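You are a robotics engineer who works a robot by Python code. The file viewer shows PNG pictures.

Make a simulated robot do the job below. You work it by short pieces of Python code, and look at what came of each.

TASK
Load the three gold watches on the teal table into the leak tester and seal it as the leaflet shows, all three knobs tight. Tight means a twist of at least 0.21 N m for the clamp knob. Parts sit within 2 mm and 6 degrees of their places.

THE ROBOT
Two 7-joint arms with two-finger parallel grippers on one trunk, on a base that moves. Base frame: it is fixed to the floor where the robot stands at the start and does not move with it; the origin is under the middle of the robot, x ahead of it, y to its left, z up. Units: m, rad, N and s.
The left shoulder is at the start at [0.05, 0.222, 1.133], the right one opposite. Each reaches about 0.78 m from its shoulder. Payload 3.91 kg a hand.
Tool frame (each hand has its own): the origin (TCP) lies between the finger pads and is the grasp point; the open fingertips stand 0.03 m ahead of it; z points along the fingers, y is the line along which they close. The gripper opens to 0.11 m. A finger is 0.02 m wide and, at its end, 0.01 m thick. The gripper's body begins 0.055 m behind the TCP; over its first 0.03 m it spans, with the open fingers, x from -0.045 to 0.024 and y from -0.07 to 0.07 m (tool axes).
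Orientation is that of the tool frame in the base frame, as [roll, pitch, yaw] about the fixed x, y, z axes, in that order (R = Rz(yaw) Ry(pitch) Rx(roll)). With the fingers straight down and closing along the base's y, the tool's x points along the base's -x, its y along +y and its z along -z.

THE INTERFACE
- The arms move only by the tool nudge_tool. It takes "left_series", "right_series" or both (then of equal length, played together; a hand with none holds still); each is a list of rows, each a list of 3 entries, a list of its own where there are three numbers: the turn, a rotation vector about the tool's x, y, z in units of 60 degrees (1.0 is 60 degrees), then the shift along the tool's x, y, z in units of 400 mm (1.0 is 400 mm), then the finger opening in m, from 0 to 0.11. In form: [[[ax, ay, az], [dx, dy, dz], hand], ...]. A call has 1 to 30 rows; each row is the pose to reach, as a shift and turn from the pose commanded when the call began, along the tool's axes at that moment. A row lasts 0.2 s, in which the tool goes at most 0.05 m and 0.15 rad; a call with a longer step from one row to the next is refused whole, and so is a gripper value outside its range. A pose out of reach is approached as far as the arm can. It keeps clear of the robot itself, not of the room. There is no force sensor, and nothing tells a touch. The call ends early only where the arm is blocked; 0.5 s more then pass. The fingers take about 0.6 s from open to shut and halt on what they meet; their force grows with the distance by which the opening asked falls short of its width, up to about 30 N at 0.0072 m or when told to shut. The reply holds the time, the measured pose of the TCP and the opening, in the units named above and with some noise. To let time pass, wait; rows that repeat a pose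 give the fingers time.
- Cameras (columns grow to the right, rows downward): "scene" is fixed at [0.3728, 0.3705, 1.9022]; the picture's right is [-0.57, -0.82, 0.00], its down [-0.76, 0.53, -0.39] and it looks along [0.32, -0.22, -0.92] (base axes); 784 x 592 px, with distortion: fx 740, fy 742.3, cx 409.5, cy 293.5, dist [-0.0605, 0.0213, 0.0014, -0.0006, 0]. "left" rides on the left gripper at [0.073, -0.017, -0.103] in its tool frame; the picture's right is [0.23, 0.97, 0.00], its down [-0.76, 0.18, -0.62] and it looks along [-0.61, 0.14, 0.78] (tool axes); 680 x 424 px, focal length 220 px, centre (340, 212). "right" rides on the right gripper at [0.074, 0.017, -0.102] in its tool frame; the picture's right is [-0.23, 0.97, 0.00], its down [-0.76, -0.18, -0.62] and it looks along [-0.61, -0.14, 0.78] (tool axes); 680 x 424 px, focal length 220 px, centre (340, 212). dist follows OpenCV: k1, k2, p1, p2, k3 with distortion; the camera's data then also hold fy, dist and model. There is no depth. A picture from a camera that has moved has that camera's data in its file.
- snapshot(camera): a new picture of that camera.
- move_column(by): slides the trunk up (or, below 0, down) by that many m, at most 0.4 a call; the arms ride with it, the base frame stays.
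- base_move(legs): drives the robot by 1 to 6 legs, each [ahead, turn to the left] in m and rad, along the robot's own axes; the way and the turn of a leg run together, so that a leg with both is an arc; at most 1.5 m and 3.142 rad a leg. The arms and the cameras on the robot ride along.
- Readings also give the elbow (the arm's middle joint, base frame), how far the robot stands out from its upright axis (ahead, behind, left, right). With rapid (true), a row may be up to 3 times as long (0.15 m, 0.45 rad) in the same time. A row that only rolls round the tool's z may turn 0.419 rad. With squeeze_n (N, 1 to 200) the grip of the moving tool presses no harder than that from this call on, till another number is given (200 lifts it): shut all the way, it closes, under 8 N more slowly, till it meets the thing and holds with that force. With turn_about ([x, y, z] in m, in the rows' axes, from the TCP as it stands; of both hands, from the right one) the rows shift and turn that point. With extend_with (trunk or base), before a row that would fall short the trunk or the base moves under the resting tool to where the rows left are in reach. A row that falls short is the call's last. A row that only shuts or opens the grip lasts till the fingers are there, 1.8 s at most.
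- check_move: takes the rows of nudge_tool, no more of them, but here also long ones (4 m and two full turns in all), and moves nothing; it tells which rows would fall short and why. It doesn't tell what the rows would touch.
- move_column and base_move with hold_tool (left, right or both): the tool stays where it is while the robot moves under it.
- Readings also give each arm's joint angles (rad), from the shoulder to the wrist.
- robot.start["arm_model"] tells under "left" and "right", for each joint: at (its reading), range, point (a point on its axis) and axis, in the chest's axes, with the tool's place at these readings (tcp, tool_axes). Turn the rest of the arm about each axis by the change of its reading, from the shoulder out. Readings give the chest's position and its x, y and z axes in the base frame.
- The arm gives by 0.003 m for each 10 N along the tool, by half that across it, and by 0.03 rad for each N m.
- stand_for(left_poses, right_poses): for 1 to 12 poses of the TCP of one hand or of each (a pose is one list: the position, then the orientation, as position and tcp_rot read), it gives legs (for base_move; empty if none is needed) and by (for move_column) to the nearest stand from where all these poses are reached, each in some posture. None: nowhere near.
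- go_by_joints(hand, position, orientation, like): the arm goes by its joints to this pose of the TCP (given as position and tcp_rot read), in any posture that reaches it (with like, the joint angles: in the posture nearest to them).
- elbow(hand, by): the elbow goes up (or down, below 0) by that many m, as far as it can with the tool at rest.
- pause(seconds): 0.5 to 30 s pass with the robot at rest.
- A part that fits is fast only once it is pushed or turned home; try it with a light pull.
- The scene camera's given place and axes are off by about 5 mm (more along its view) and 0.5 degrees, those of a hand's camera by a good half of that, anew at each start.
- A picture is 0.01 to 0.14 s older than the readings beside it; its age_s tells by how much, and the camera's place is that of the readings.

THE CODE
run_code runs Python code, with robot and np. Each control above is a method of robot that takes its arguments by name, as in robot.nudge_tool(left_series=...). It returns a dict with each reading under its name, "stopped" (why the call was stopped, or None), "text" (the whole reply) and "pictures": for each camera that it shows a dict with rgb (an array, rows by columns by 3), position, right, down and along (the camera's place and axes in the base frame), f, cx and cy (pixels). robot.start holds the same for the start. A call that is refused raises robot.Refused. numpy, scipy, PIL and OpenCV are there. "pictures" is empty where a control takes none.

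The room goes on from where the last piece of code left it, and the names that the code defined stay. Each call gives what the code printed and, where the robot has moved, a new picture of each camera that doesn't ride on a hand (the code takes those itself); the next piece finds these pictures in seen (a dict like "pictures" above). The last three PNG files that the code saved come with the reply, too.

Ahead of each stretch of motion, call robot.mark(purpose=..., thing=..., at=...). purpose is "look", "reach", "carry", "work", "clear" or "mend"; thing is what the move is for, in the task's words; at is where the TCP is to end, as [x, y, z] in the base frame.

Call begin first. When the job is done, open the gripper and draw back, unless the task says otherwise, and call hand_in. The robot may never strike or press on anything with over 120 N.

Request:
begin()

```text
The code runs in /workdir/runs/start0.
t: 0.0
left_position: [0.339, 0.2182, 1.0943]
left_tcp_rot: [-3.141, 0.002, -3.139]
left_gripper_width: 0.1098
left_joint angles: [-0.469, 2.278, 0.82, 2.1, 2.213, -1.44, 0.93]
left_elbow: [0.1549, 0.4385, 1.3086]
right_position: [0.3388, -0.0396, 1.1588]
right_tcp_rot: [3.14, 0.0, 3.141]
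right_gripper_width: 0.1099
right_joint angles: [1.89, 0.337, -1.19, 1.761, -1.152, 1.963, -1.573]
right_elbow: [0.319, -0.3027, 1.2296]
trunk travel left (down, up): [-0.375, 0.107]
robot x, y, heading: [0.0008, 0.0028, 0.002]
stands out: [0.394, 0.293, 0.511, 0.365]
chest position: [-0.0003, -0.0003, 1.1336]
chest axes: [[1.0, 0.0, 0.0], [0.0, 1.0, 0.0], [0.0, 0.0, 1.0]]
at 0 s; pictures: scene
```

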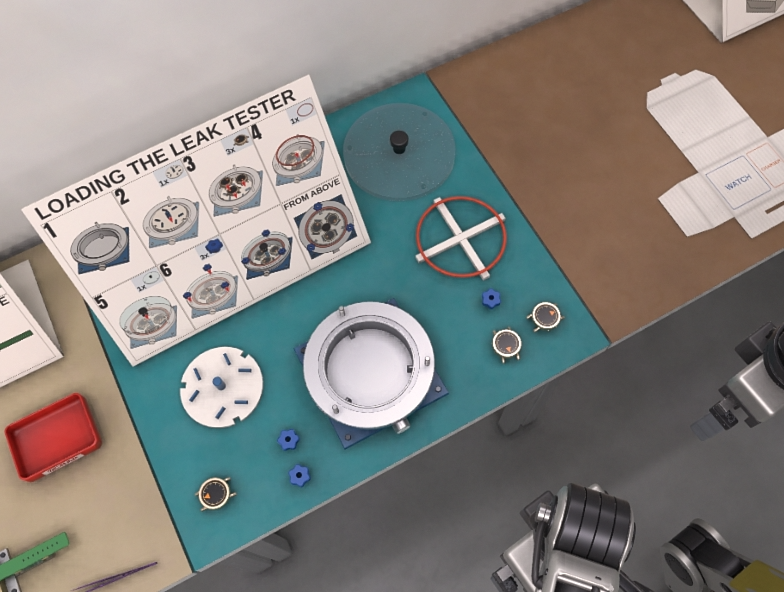

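```python
from PIL import Image
import cv2, json
print(robot.start.keys())
print(robot.start['text'])
print(robot.start['arm_model'])
p=robot.start['pictures']['scene']
print({k:v for k,v in p.items() if k!='rgb'})
im=Image.fromarray(p['rgb'])
im.crop((10,60,390,380)).resize((1520,1280),Image.LANCZOS).save('a.png')
im.crop((160,80,590,530)).resize((1290,1350),Image.LANCZOS).save('b.png')
s=robot.snapshot(camera='left'); print(s.keys()); 
print({k:v for k,v in s['pictures']['left'].items() if k!='rgb'})
s2=robot.snapshot(camera='right')
Image.fromarray(np.vstack([s['pictures']['left']['rgb'],s2['pictures']['right']['rgb']])).save('c.png')
```

```text
dict_keys(['stopped', 'text', 't', 'left_position', 'left_tcp_rot', 'left_gripper_width', 'left_joint angles', 'left_elbow', 'right_position', 'right_tcp_rot', 'right_gripper_width', 'right_joint angles', 'right_elbow', 'trunk travel left (down, up)', 'robot x, y, heading', 'stands out', 'chest position', 'chest axes', 'pictures', 'arm_model'])
t: 0.0
left_position: [0.339, 0.2182, 1.0943]
left_tcp_rot: [-3.141, 0.002, -3.139]
left_gripper_width: 0.1098
left_joint angles: [-0.469, 2.278, 0.82, 2.1, 2.213, -1.44, 0.93]
left_elbow: [0.1549, 0.4385, 1.3086]
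right_position: [0.3388, -0.0396, 1.1588]
right_tcp_rot: [3.14, 0.0, 3.141]
right_gripper_width: 0.1099
right_joint angles: [1.89, 0.337, -1.19, 1.761, -1.152, 1.963, -1.573]
right_elbow: [0.319, -0.3027, 1.2296]
trunk travel left (down, up): [-0.375, 0.107]
robot x, y, heading: [0.0008, 0.0028, 0.002]
stands out: [0.394, 0.293, 0.511, 0.365]
chest position: [-0.0003, -0.0003, 1.1336]
chest axes: [[1.0, 0.0, 0.0], [0.0, 1.0, 0.0], [0.0, 0.0, 1.0]]
{'left': {'at': [-0.46897, 2.27713, 0.82048, 2.10033, 2.21343, -1.4399, 0.93061], 'range': [[-1.15192, 2.96706], [-0.40143, 2.56563], [-2.56563, 2.56563], [0.03491, 2.51327], [-2.86234, 2.86234], [-2.00713, 2.00713], [-3.00197, 3.00197]], 'point': [[0.05, 0.1578, 0.0], [0.05, 0.2222, 0.0], [0.0762, 0.2902, 0.0517], [0.1545, 0.4391, 0.1761], [0.223, 0.3743, 0.176], [0.3393, 0.2188, 0.1505], [0.3393, 0.2188, 0.0955]], 'axis': [[0.0, -1.0, 0.0], [0.892, 0.0, -0.452], [-0.2934, -0.7607, -0.579], [0.4181, 0.4425, -0.7933], [-0.5938, 0.794, 0.13], [-0.8009, -0.5988, -0.0007], [-0.0009, 0.0001, 1.0]], 'slides': [False, False, False, False, False, False, False], 'tcp': [0.3394, 0.2188, -0.0395], 'tool_axes': [[-1.0, -0.0018, -0.0009], [-0.0018, 1.0, -0.0001], [0.0009, -0.0001, -1.0]]}, 'right': {'at': [1.89072, 0.33615, -1.19101, 1.76051, -1.15122, 1.96419, -1.57254], 'range': [[-1.15192, 2.96706], [-0.40143, 2.56563], [-2.56563, 2.56563], [0.03491, 2.51327], [-2.86234, 2.86234], [-2.00713, 2.00713], [-3.00197, 3.00197]], 'point': [[0.05, -0.1578, 0.0], [0.05, -0.2222, 0.0], [0.13, -0.2517, 0.0265], [0.3202, -0.3029, 0.0973], [0.3386, -0.221, 0.1402], [0.3391, -0.0402, 0.2155], [0.3391, -0.0401, 0.1605]], 'axis': [[0.0, -1.0, 0.0], [0.3145, 0.0, -0.9493], [0.8961, -0.3299, 0.2969], [-0.4081, -0.3499, 0.8432], [0.0022, 0.9232, 0.3842],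 [-1.0, 0.0024, 0.0001], [-0.0001, 0.0009, -1.0]], 'slides': [False, False, False, False, False, False, False], 'tcp': [0.3391, -0.04, 0.0255], 'tool_axes': [[-1.0, 0.0007, 0.0001], [0.0007, 1.0, 0.0009], [-0.0001, 0.0009, -1.0]]}}
{'position': array([0.3728, 0.3705, 1.9022]), 'right': array([-0.5704, -0.8213,  0.    ]), 'down': array([-0.7566,  0.5254, -0.3893]), 'along': array([ 0.3197, -0.2221, -0.9211]), 'f': 740.0, 'cx': 409.5, 'cy': 293.5, 'fy': 742.3, 'dist': array([-0.0605,  0.0213,  0.0014, -0.0006,  0.    ]), 'model': 'radial', 'age_s': 0.026}
dict_keys(['stopped', 'text', 'taken', 'pictures'])
{'position': array([0.2659, 0.2012, 1.1965]), 'right': array([-2.277e-01,  9.737e-01, -6.000e-04]), 'down': array([0.7608, 0.1782, 0.6241]), 'along': array([ 0.6077,  0.1416, -0.7814]), 'f': 219.7, 'cx': 340.0, 'cy': 212.0, 'age_s': 0.033}
at 0 s; pictures: a.png, b.png, c.png
```

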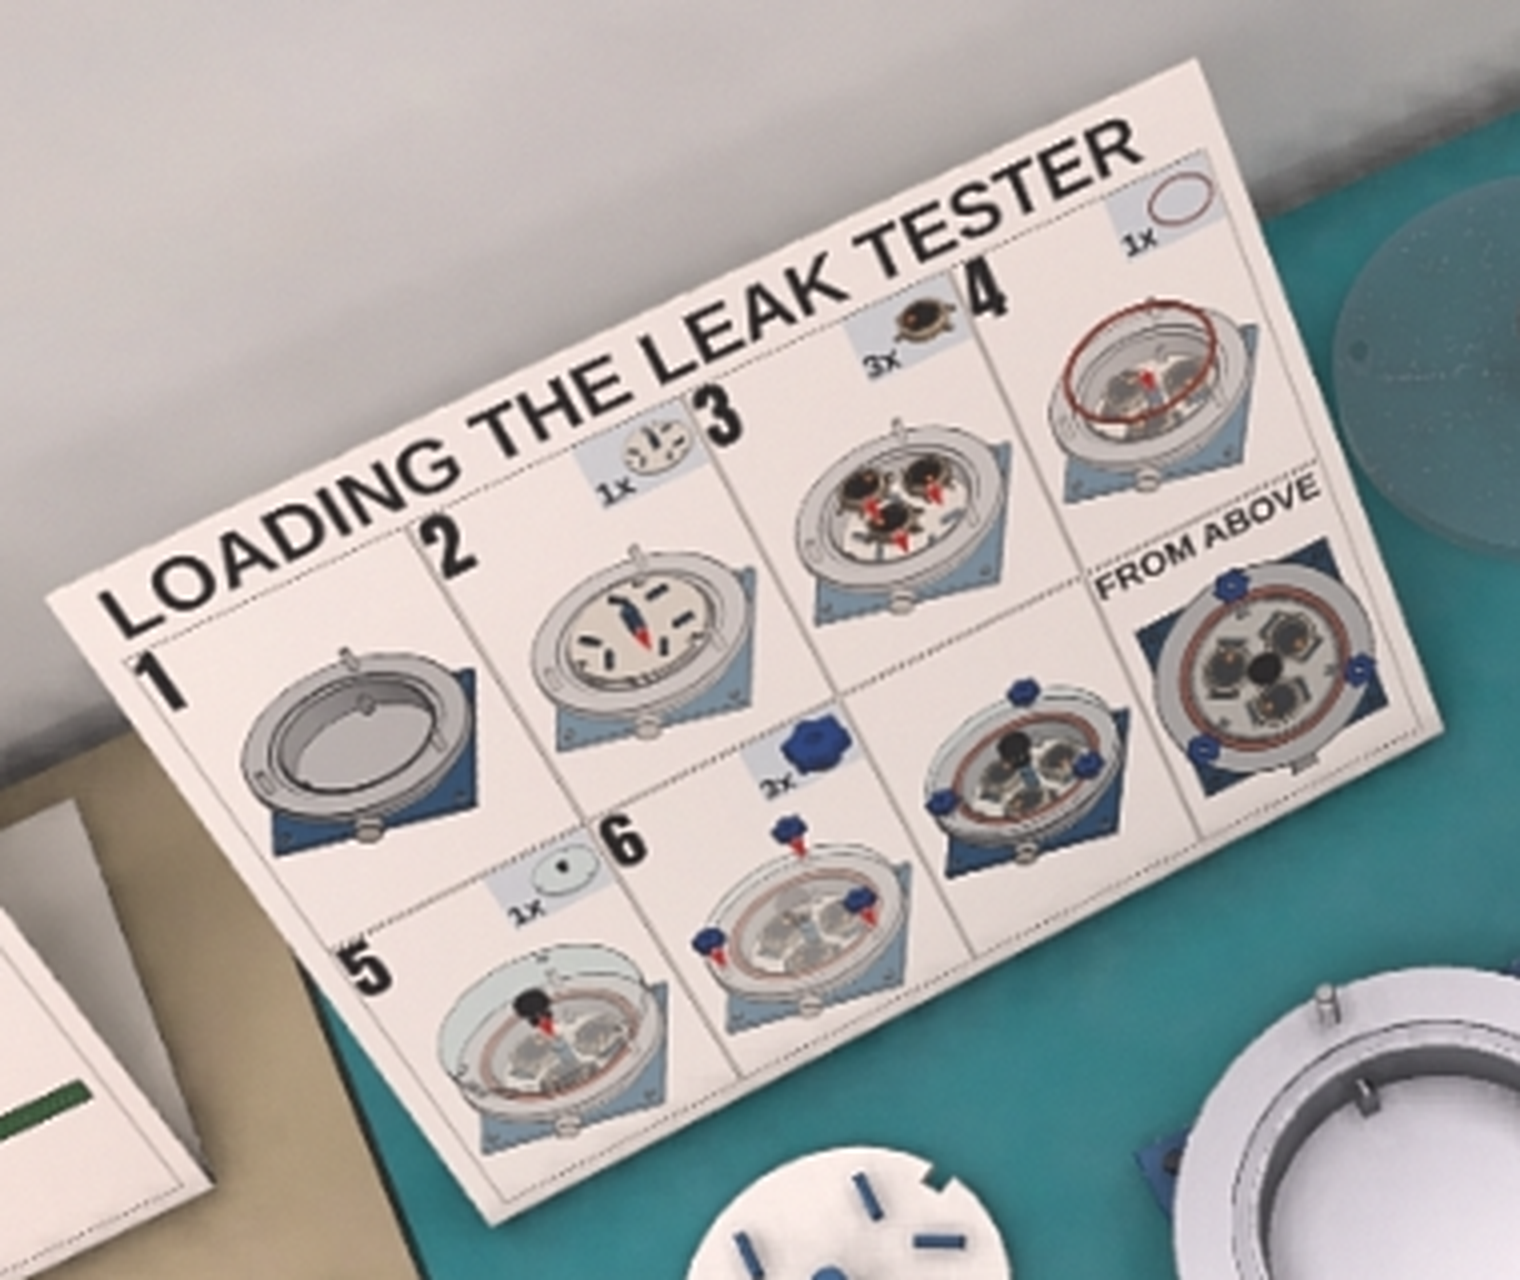

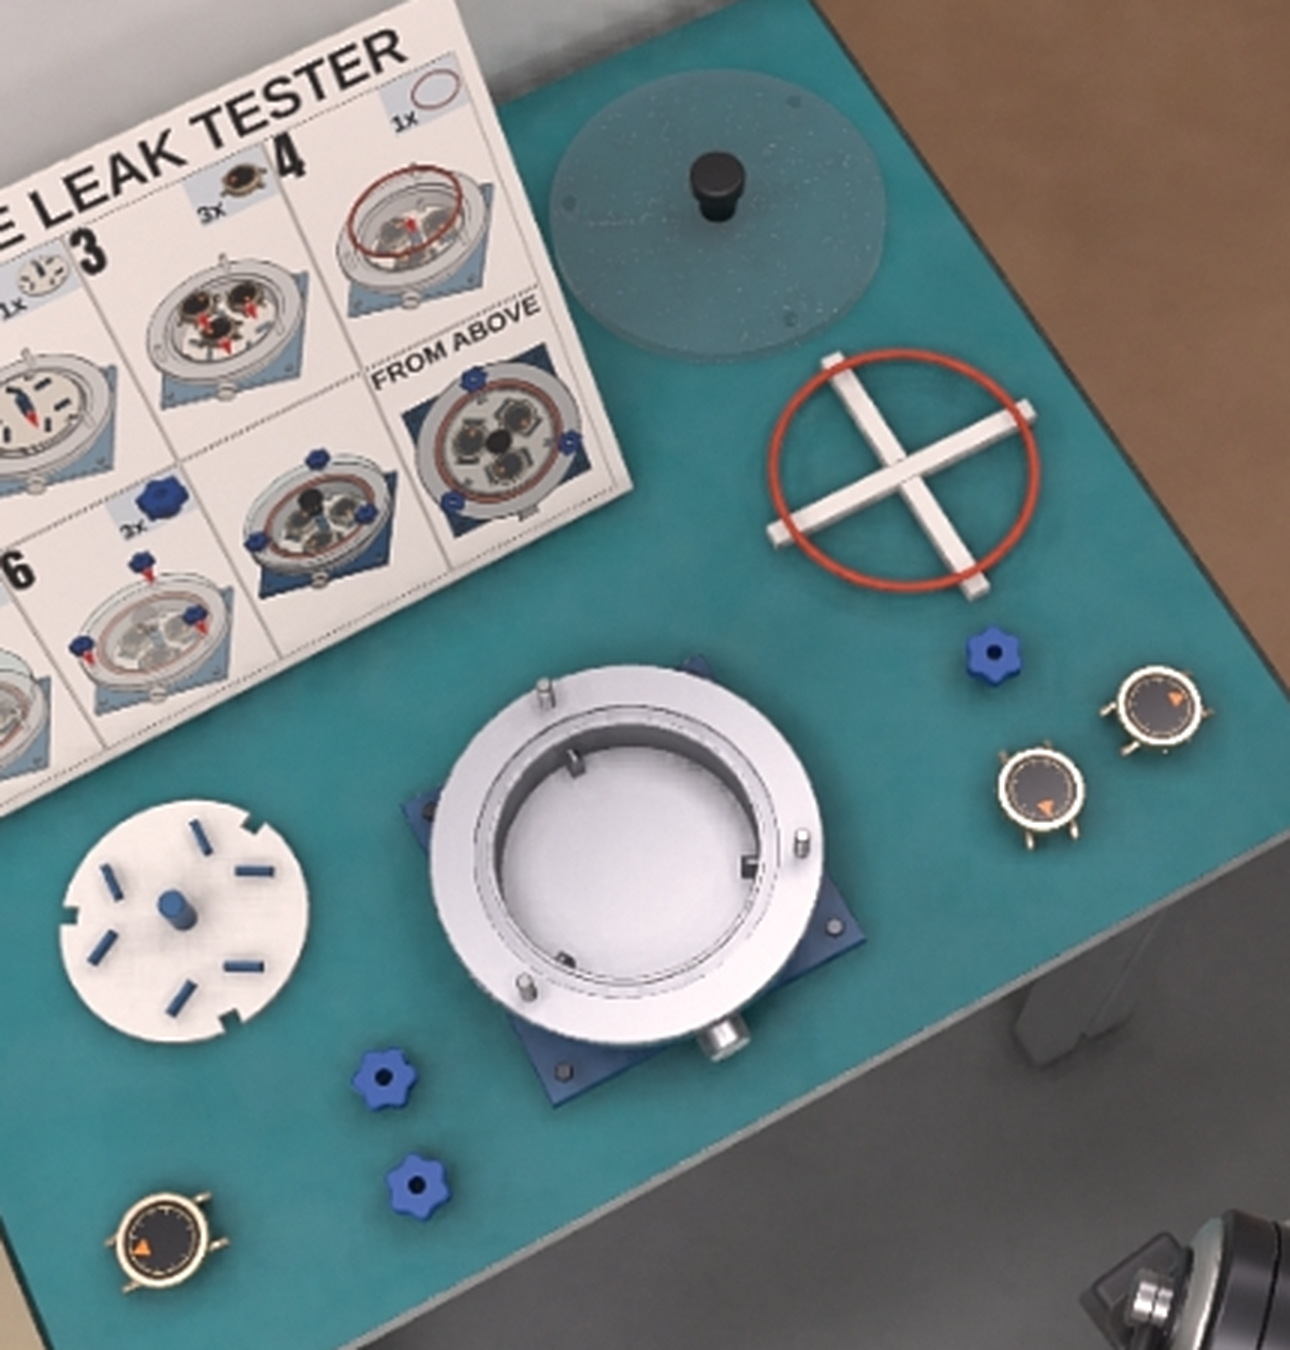

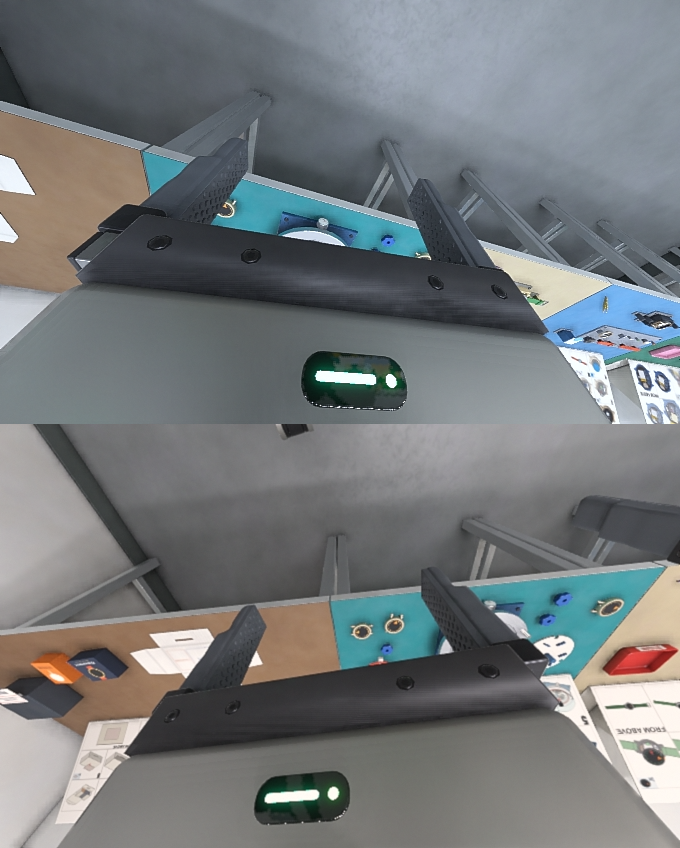

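```python
from scipy.spatial.transform import Rotation as Rot
from scipy.optimize import least_squares
def snap(cam,n=1):
    acc=None; ps=[]
    for i in range(n):
        p=robot.snapshot(camera=cam)['pictures'][cam]
        ps.append(p)
    q=dict(ps[-1]); q['rgbf']=np.mean([x['rgb'].astype(float) for x in ps],0)
    q['rgb']=np.clip(q['rgbf']+.5,0,255).astype(np.uint8)
    for k in ['position','right','down','along']:
        q[k]=np.mean([x[k] for x in ps],0)
    return q
def camR(p):
    R=np.array([p['right'],p['down'],p['along']],float).T
    u,s,vt=np.linalg.svd(R); return u@vt
def Kof(p):
    return np.array([[p['f'],0,p['cx']],[0,p.get('fy',p['f']),p['cy']],[0,0,1.]])
def proj(p,X):
    X=np.atleast_2d(np.array(X,float)); c=(X-p['position'])@camR(p)
    d=np.array(p.get('dist',np.zeros(5)),float)
    uv,_=cv2.projectPoints(c.reshape(-1,1,3),np.zeros(3),np.zeros(3),Kof(p),d)
    return uv.reshape(-1,2)
def ray(p,uv):
    uv=np.atleast_2d(np.array(uv,float)); d=np.array(p.get('dist',np.zeros(5)),float)
    n=cv2.undistortPoints(uv.reshape(-1,1,2),Kof(p),d).reshape(-1,2)
    v=np.c_[n,np.ones(len(n))]@camR(p).T
    return v/np.linalg.norm(v,axis=1,keepdims=True)
def onz(p,uv,z):
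    v=ray(p,uv); t=(z-p['position'][2])/v[:,2]
    return p['position']+v*t[:,None]
def tri(obs):
    A=np.zeros((3,3));b=np.zeros(3)
    for p,uv in obs:
        v=ray(p,uv)[0]; M=np.eye(3)-np.outer(v,v); A+=M;b+=M@p['position']
    X=np.linalg.solve(A,b)
    return X,[np.round(proj(p,X)[0]-np.array(uv),2) for p,uv in obs]
def crop(p,box,s,name=None,grid=10,marks=None,gamma=1):
    x0,y0,x1,y1=box
    a=p['rgbf'] if 'rgbf' in p else p['rgb'].astype(float)
    M=np.array([[s,0,-(x0-.5)*s-.5],[0,s,-(y0-.5)*s-.5]],float)
    o=cv2.warpAffine(a.astype(np.float32),M,(int((x1-x0)*s),int((y1-y0)*s)),flags=cv2.INTER_CUBIC)
    o=np.clip(255*(np.clip(o,0,255)/255)**gamma,0,255).astype(np.uint8).copy()
    if grid:
        for x in range((x0//grid+1)*grid,x1,grid):
            X=int((x-x0+.5)*s); cv2.line(o,(X,0),(X,8),(255,255,0),1); 
            if s*grid>35 or x%(2*grid)==0: cv2.putText(o,str(x),(X-12,20),0,.38,(255,255,0),1)
        for y in range((y0//grid+1)*grid,y1,grid):
            Y=int((y-y0+.5)*s); cv2.line(o,(0,Y),(8,Y),(255,255,0),1); cv2.putText(o,str(y),(10,Y+4),0,.38,(255,255,0),1)
    if marks is not None:
        for m in marks:
            cv2.circle(o,(int(((m[0]-x0+.5)*s-.5)*16),int(((m[1]-y0+.5)*s-.5)*16)),20,(0,255,0),-1,cv2.LINE_AA,4)
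    if name: Image.fromarray(o).save(name)
    return o
def ortho(p,c,half,z,res=0.0002,name=None,marks=None,gamma=1):
    # picture up = +x, left = +y
    n=int(2*half/res); g=(np.arange(n)-(n-1)/2)*res
    yy,xx=np.meshgrid(c[1]-g,c[0]-g)
    X=np.c_[xx.ravel(),yy.ravel(),np.full(n*n,z)]
    cc=(X-p['position'])@camR(p); x=cc[:,0]/cc[:,2]; y=cc[:,1]/cc[:,2]
    d=p.get('dist',np.zeros(5)); r2=x*x+y*y; k=1+d[0]*r2+d[1]*r2*r2
    xd=x*k+2*d[2]*x*y+d[3]*(r2+2*x*x); yd=y*k+d[2]*(r2+2*y*y)+2*d[3]*x*y
    u=(xd*p['f']+p['cx']).reshape(n,n).astype(np.float32); v=(yd*p.get('fy',p['f'])+p['cy']).reshape(n,n).astype(np.float32)
    a=p['rgbf'] if 'rgbf' in p else p['rgb']
    o=cv2.remap(a.astype(np.float32),u,v,cv2.INTER_CUBIC)
    o=np.clip(255*(np.clip(o,0,255)/255)**gamma,0,255).astype(np.uint8).copy()
    st=0.01 if half<0.13 else 0.05
    for v_ in np.arange(np.ceil((c[1]-half)/st)*st,c[1]+half,st):
        U=int((c[1]-v_)/res+(n-1)/2); cv2.line(o,(U,0),(U,8),(255,255,0),1); cv2.putText(o,'%d'%round(v_*1000),(U-12,20),0,.38,(255,255,0),1)
    for v_ in np.arange(np.ceil((c[0]-half)/st)*st,c[0]+half,st):
        V=int((c[0]-v_)/res+(n-1)/2); cv2.line(o,(0,V),(8,V),(255,255,0),1); cv2.putText(o,'%d'%round(v_*1000),(10,V+4),0,.38,(255,255,0),1)
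    if marks is not None:
        for m in marks:
            cv2.circle(o,(int(((c[1]-m[1])/res+(n-1)/2)*16),int(((c[0]-m[0])/res+(n-1)/2)*16)),20,(0,255,0),-1,cv2.LINE_AA,4)
    if name: Image.fromarray(o).save(name)
    return o
S0=snap('scene',12); L0=snap('left',8); R0=snap('right',8)
crop(S0,(275,170,375,270),12,'a.png')
crop(R0,(320,130,680,280),4.4,'b.png')
crop(S0,(285,285,460,455),8,'c.png')
```

```text
at 0 s; pictures: a.png, b.png, c.png
```

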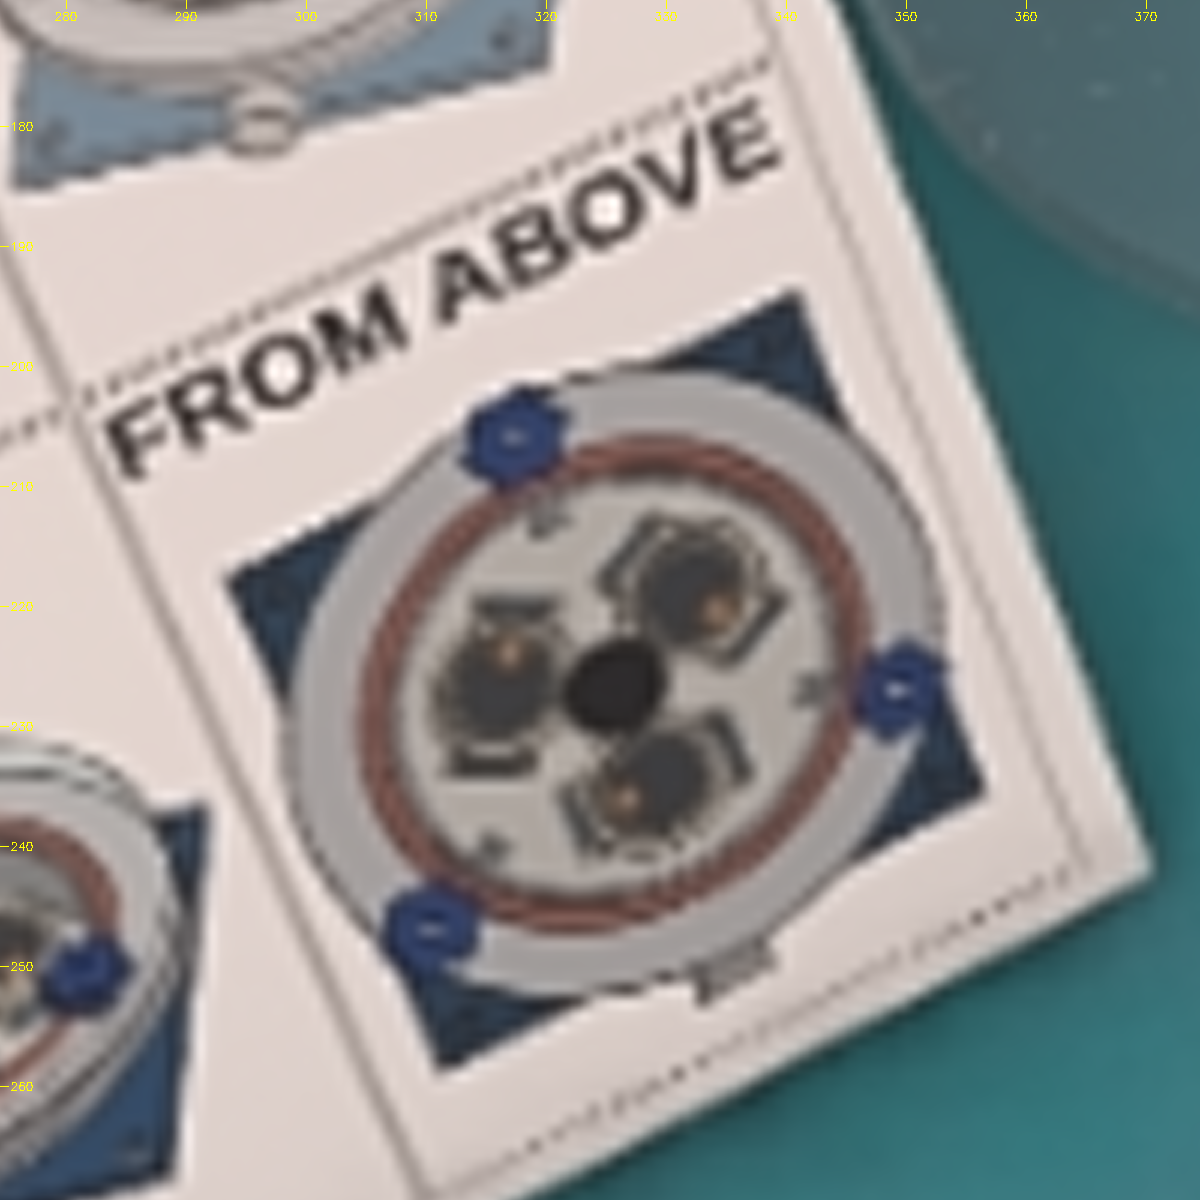

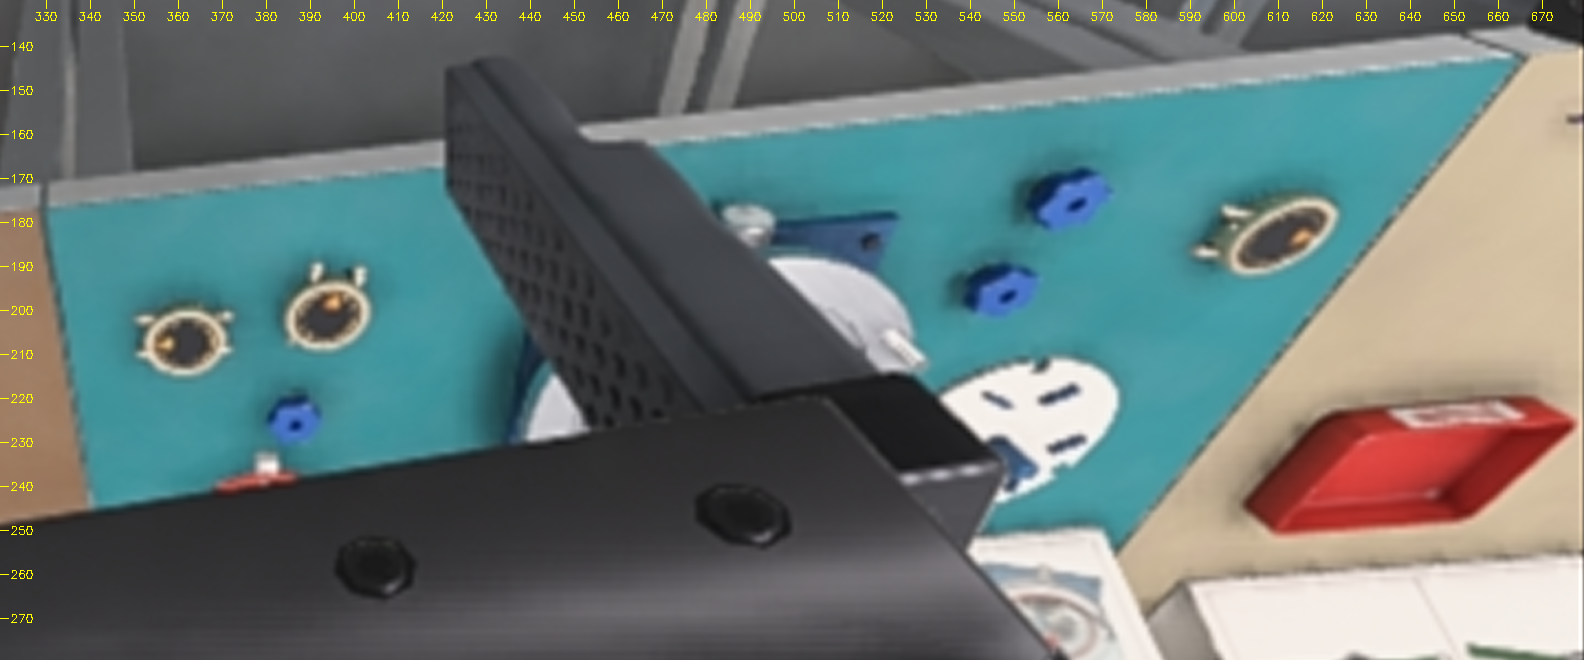

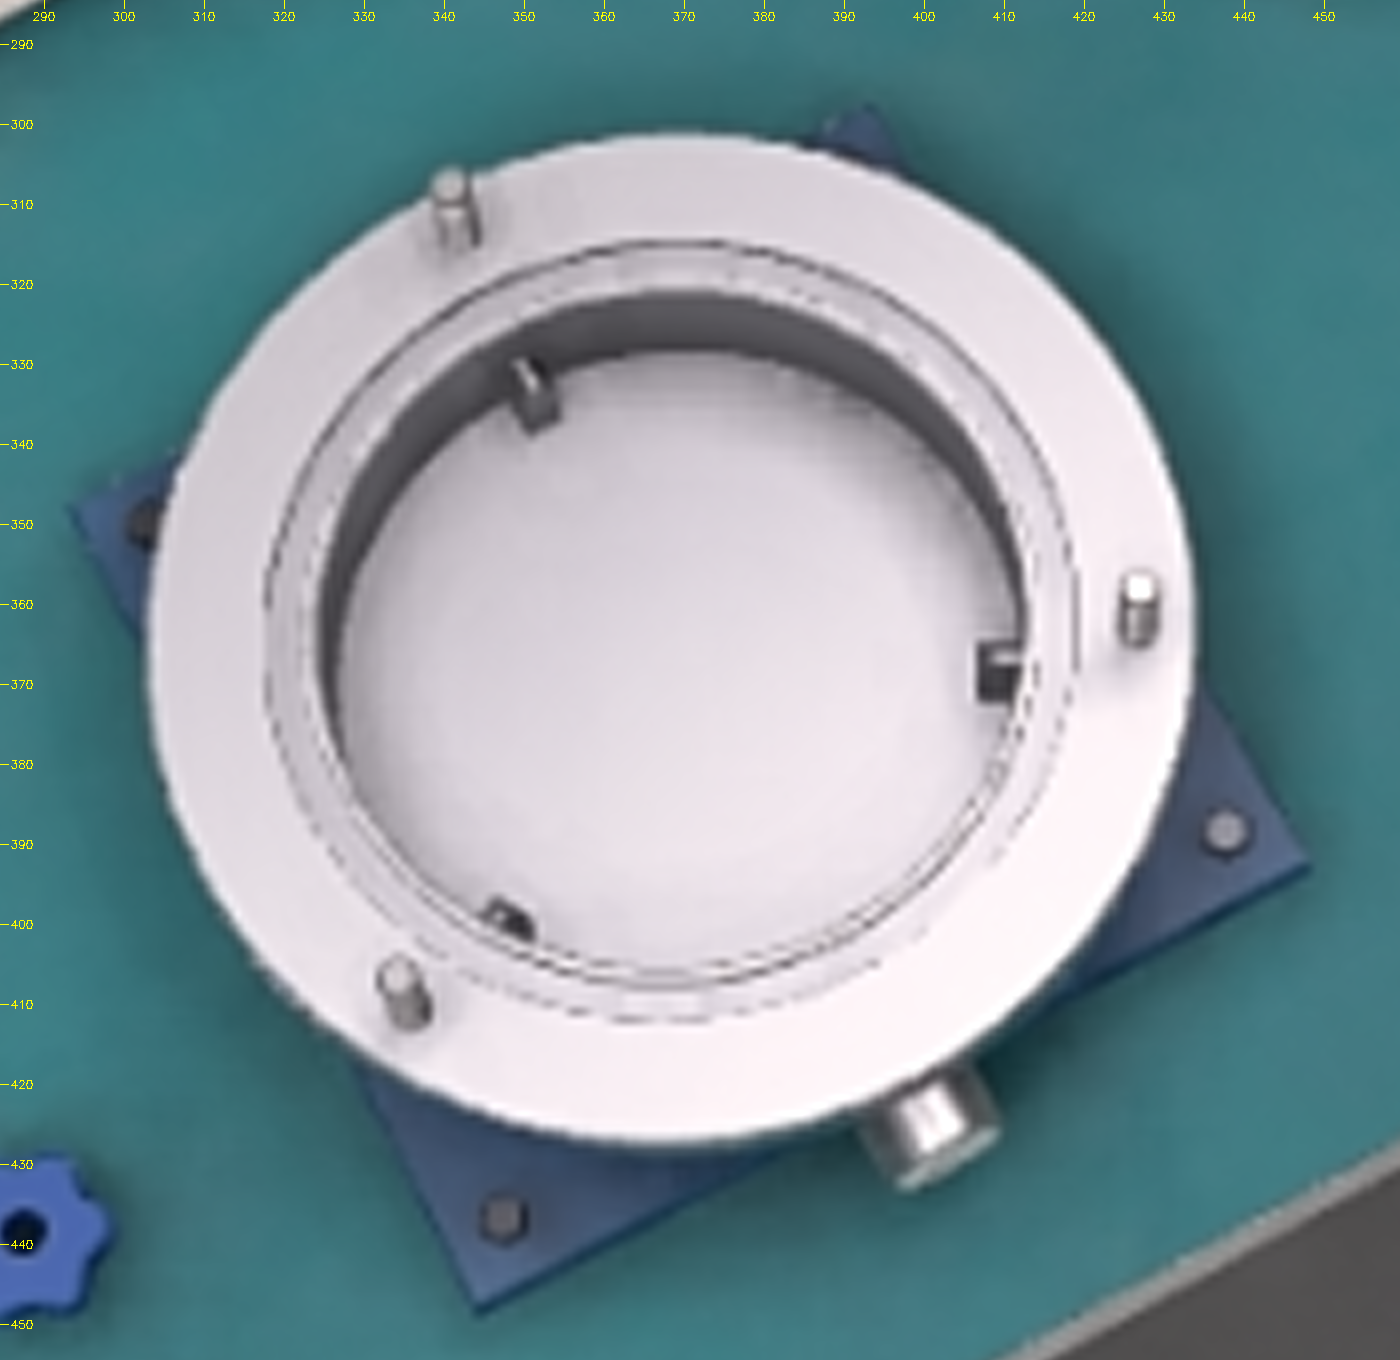

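```python
crop(S0,(165,335,325,525),7,'a.png')
crop(S0,(400,185,620,375),7,'b.png')
crop(L0,(130,135,450,265),5,'c.png')
```

```text
at 0 s; pictures: a.png, b.png, c.png
```

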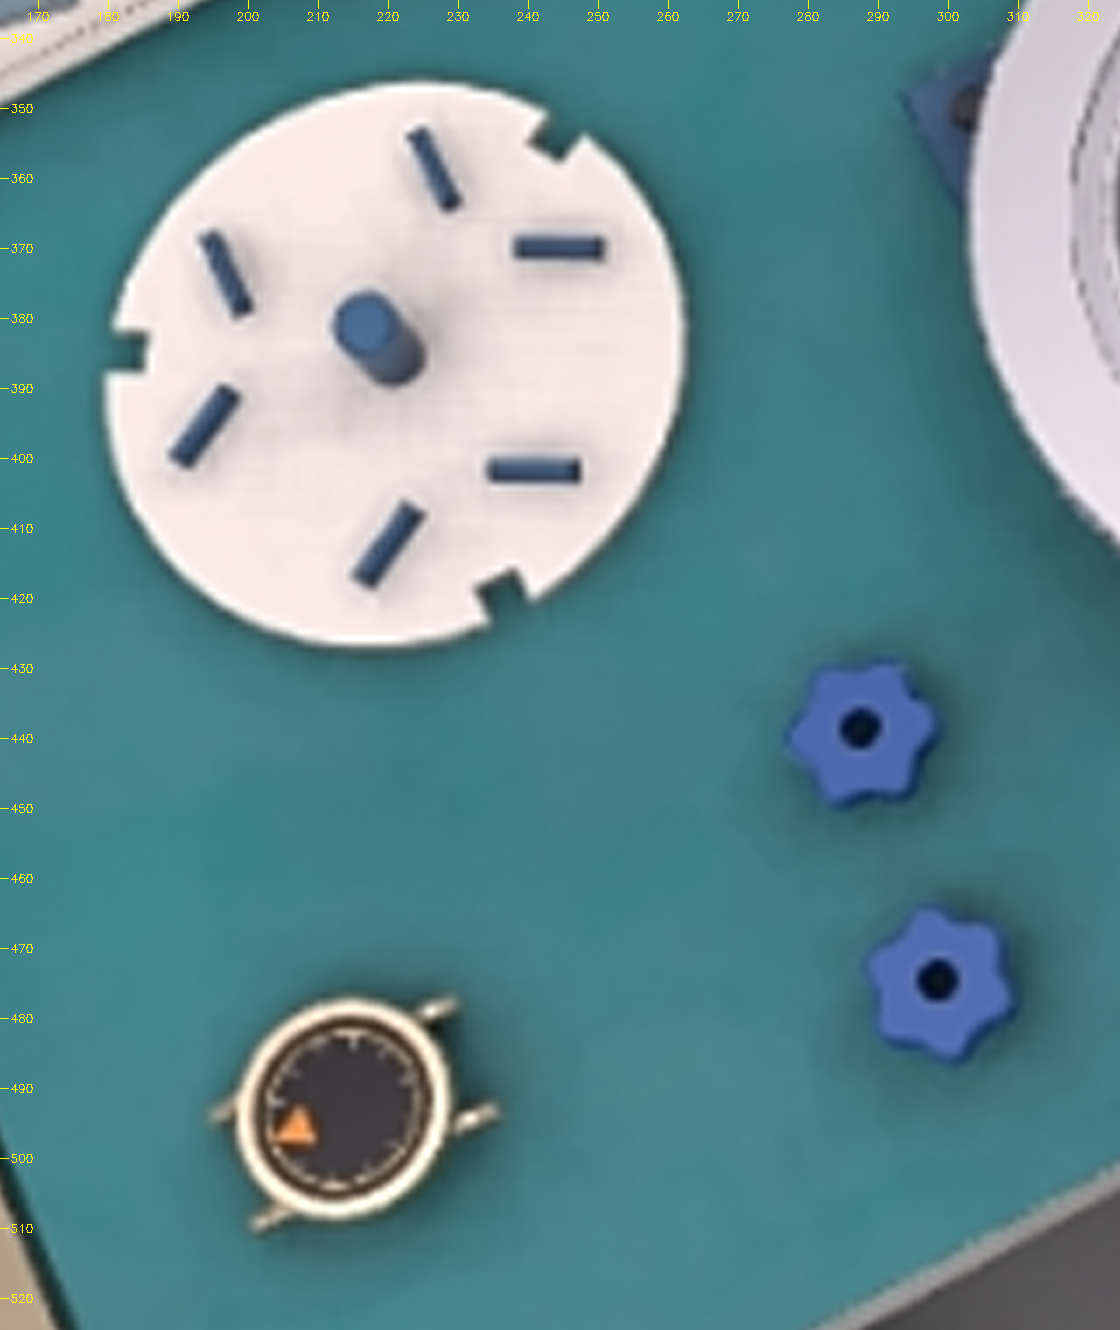

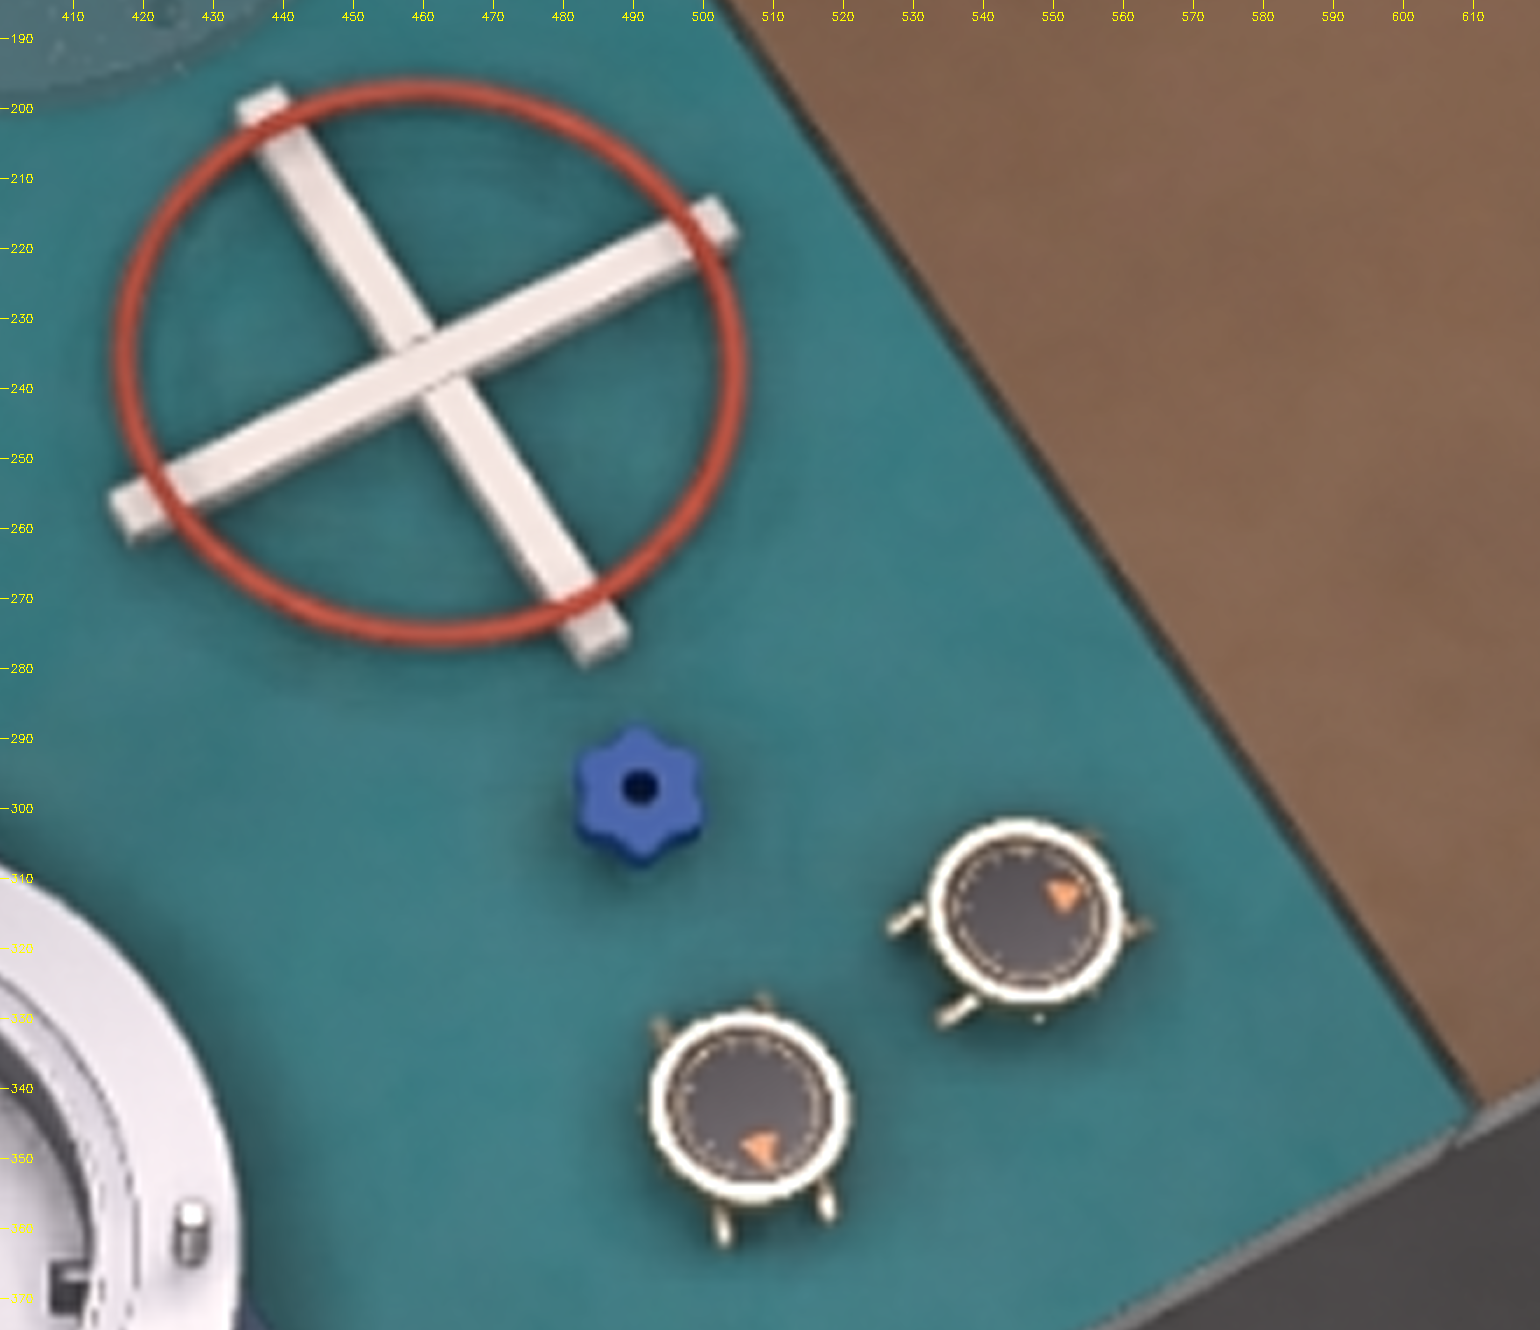

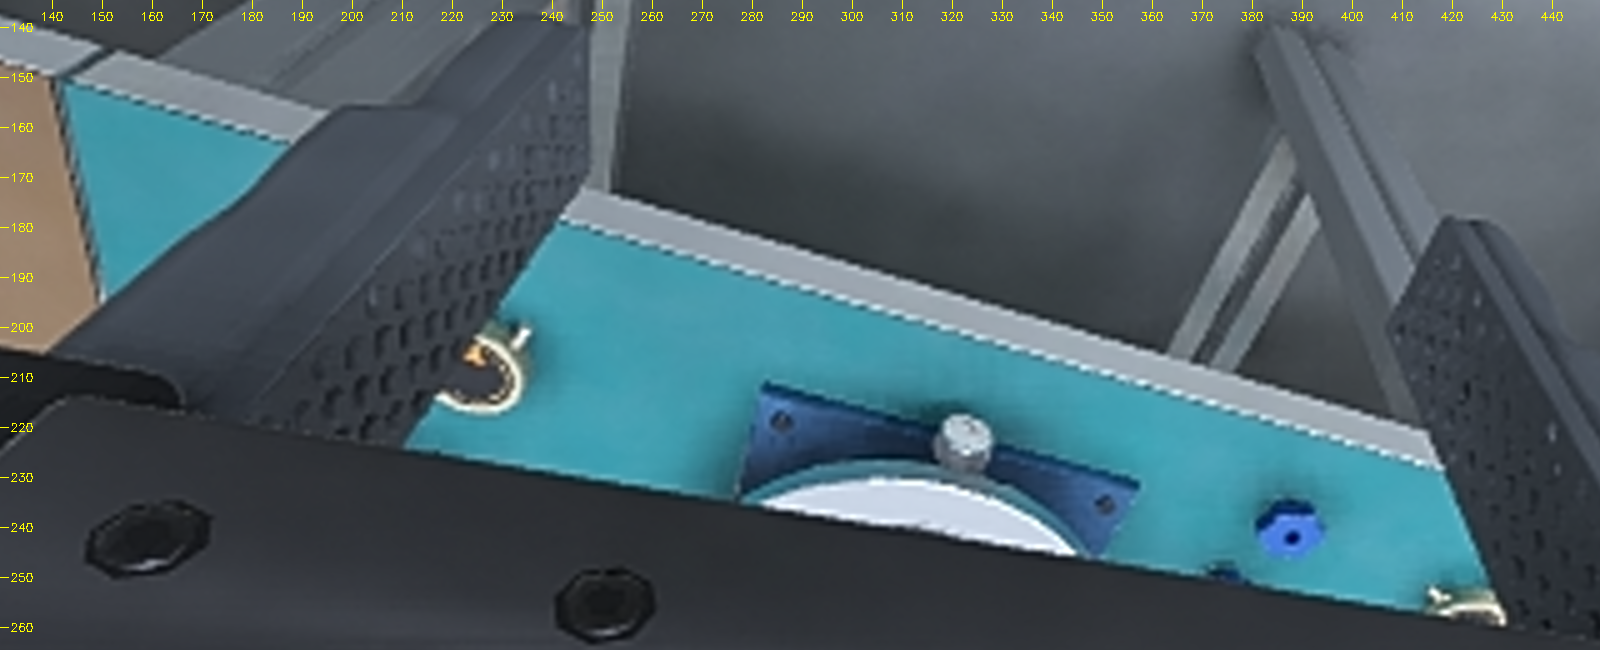

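```python
F={'kA':[(S0,(298.4,474.6)),(R0,(564.2,176.0)),(L0,(388.0,242.0))],
'kB':[(S0,(287.4,438.6)),(R0,(548.5,196.9))],
'kC':[(S0,(491.0,297.0)),(R0,(386.7,226.0))],
'w1':[(S0,(206.7,495.7)),(R0,(615.3,183.5))],
'w2':[(S0,(508.4,348.6)),(R0,(395.3,198.3)),(L0,(224.6,205.4))],
'w3':[(S0,(551.6,312.3)),(R0,(357.3,207.8))],
'bl':[(S0,(347.6,436.8)),(R0,(517.3,184.4)),(L0,(350.6,235.4))],
'br':[(S0,(437.7,388.4)),(L0,(286.0,218.8))],
'cr':[(S0,(609.5,343.5)),(R0,(331,176.8)),(L0,(142,151.3))],
'st':[(S0,(334.3,406.1)),(R0,(528.2,211))],
'post':[(S0,(216.6,380.5)),(R0,(550,237.5))]}
for k,v in F.items():
    X,r=tri(v); print(k,X.round(4),r)
    if len(v)==3: print('   hands only',tri(v[1:])[0].round(4))
```

```text
kA [0.6066 0.3991 0.8383] [array([ 0.73, -3.06]), array([ 0.16, -1.29]), array([1.21, 0.26])]
   hands only [0.6054 0.3951 0.8417]
kB [0.6592 0.3864 0.8391] [array([ 0.09, -2.52]), array([ 1.16, -1.33])]
kC [0.6663 0.0105 0.8387] [array([ 0.67, -1.66]), array([ 0.73, -0.8 ])]
w1 [0.6559 0.5231 0.8359] [array([-0.05, -2.7 ]), array([ 1.45, -1.48])]
w2 [0.5826 0.0374 0.8388] [array([ 2.58, -2.02]), array([ 0.21, -1.01]), array([2.11, 0.98])]
   hands only [0.5792 0.0355 0.8437]
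w3 [ 0.593  -0.0529  0.8353] [array([ 0.79, -1.79]), array([ 0.84, -0.92])]
bl [0.6132 0.3112 0.8304] [array([ 1.25, -2.84]), array([-0.04, -1.05]), array([1.49, 0.33])]
   hands only [0.6098 0.3065 0.836 ]
br [0.5956 0.1608 0.8297] [array([ 1.97, -1.8 ]), array([ 1.87, -0.07])]
cr [ 0.4995 -0.0968  0.8303] [array([ 2.65, -0.38]), array([ 0.06, -0.33]), array([2.67, 1.55])]
   hands only [ 0.4957 -0.0962  0.8358]
st [0.6463 0.3086 0.888 ] [array([ 0.1, -1.3]), array([ 0.6, -0.7])]
post [0.7915 0.4262 0.8499] [array([ 0.57, -4.11]), array([ 1.79, -1.82])]
at 0 s; pictures: none, as the robot has not moved
```

```python
ortho(S0,(0.78,0.24),0.40,0.826,res=0.0006,name='a.png')
ortho(S0,(0.68,0.23),0.125,0.87,res=0.0002,name='b.png')
ortho(S0,(0.80,0.43),0.09,0.83,res=0.00015,name='c.png')
```

```text
at 0 s; pictures: a.png, b.png, c.png
```

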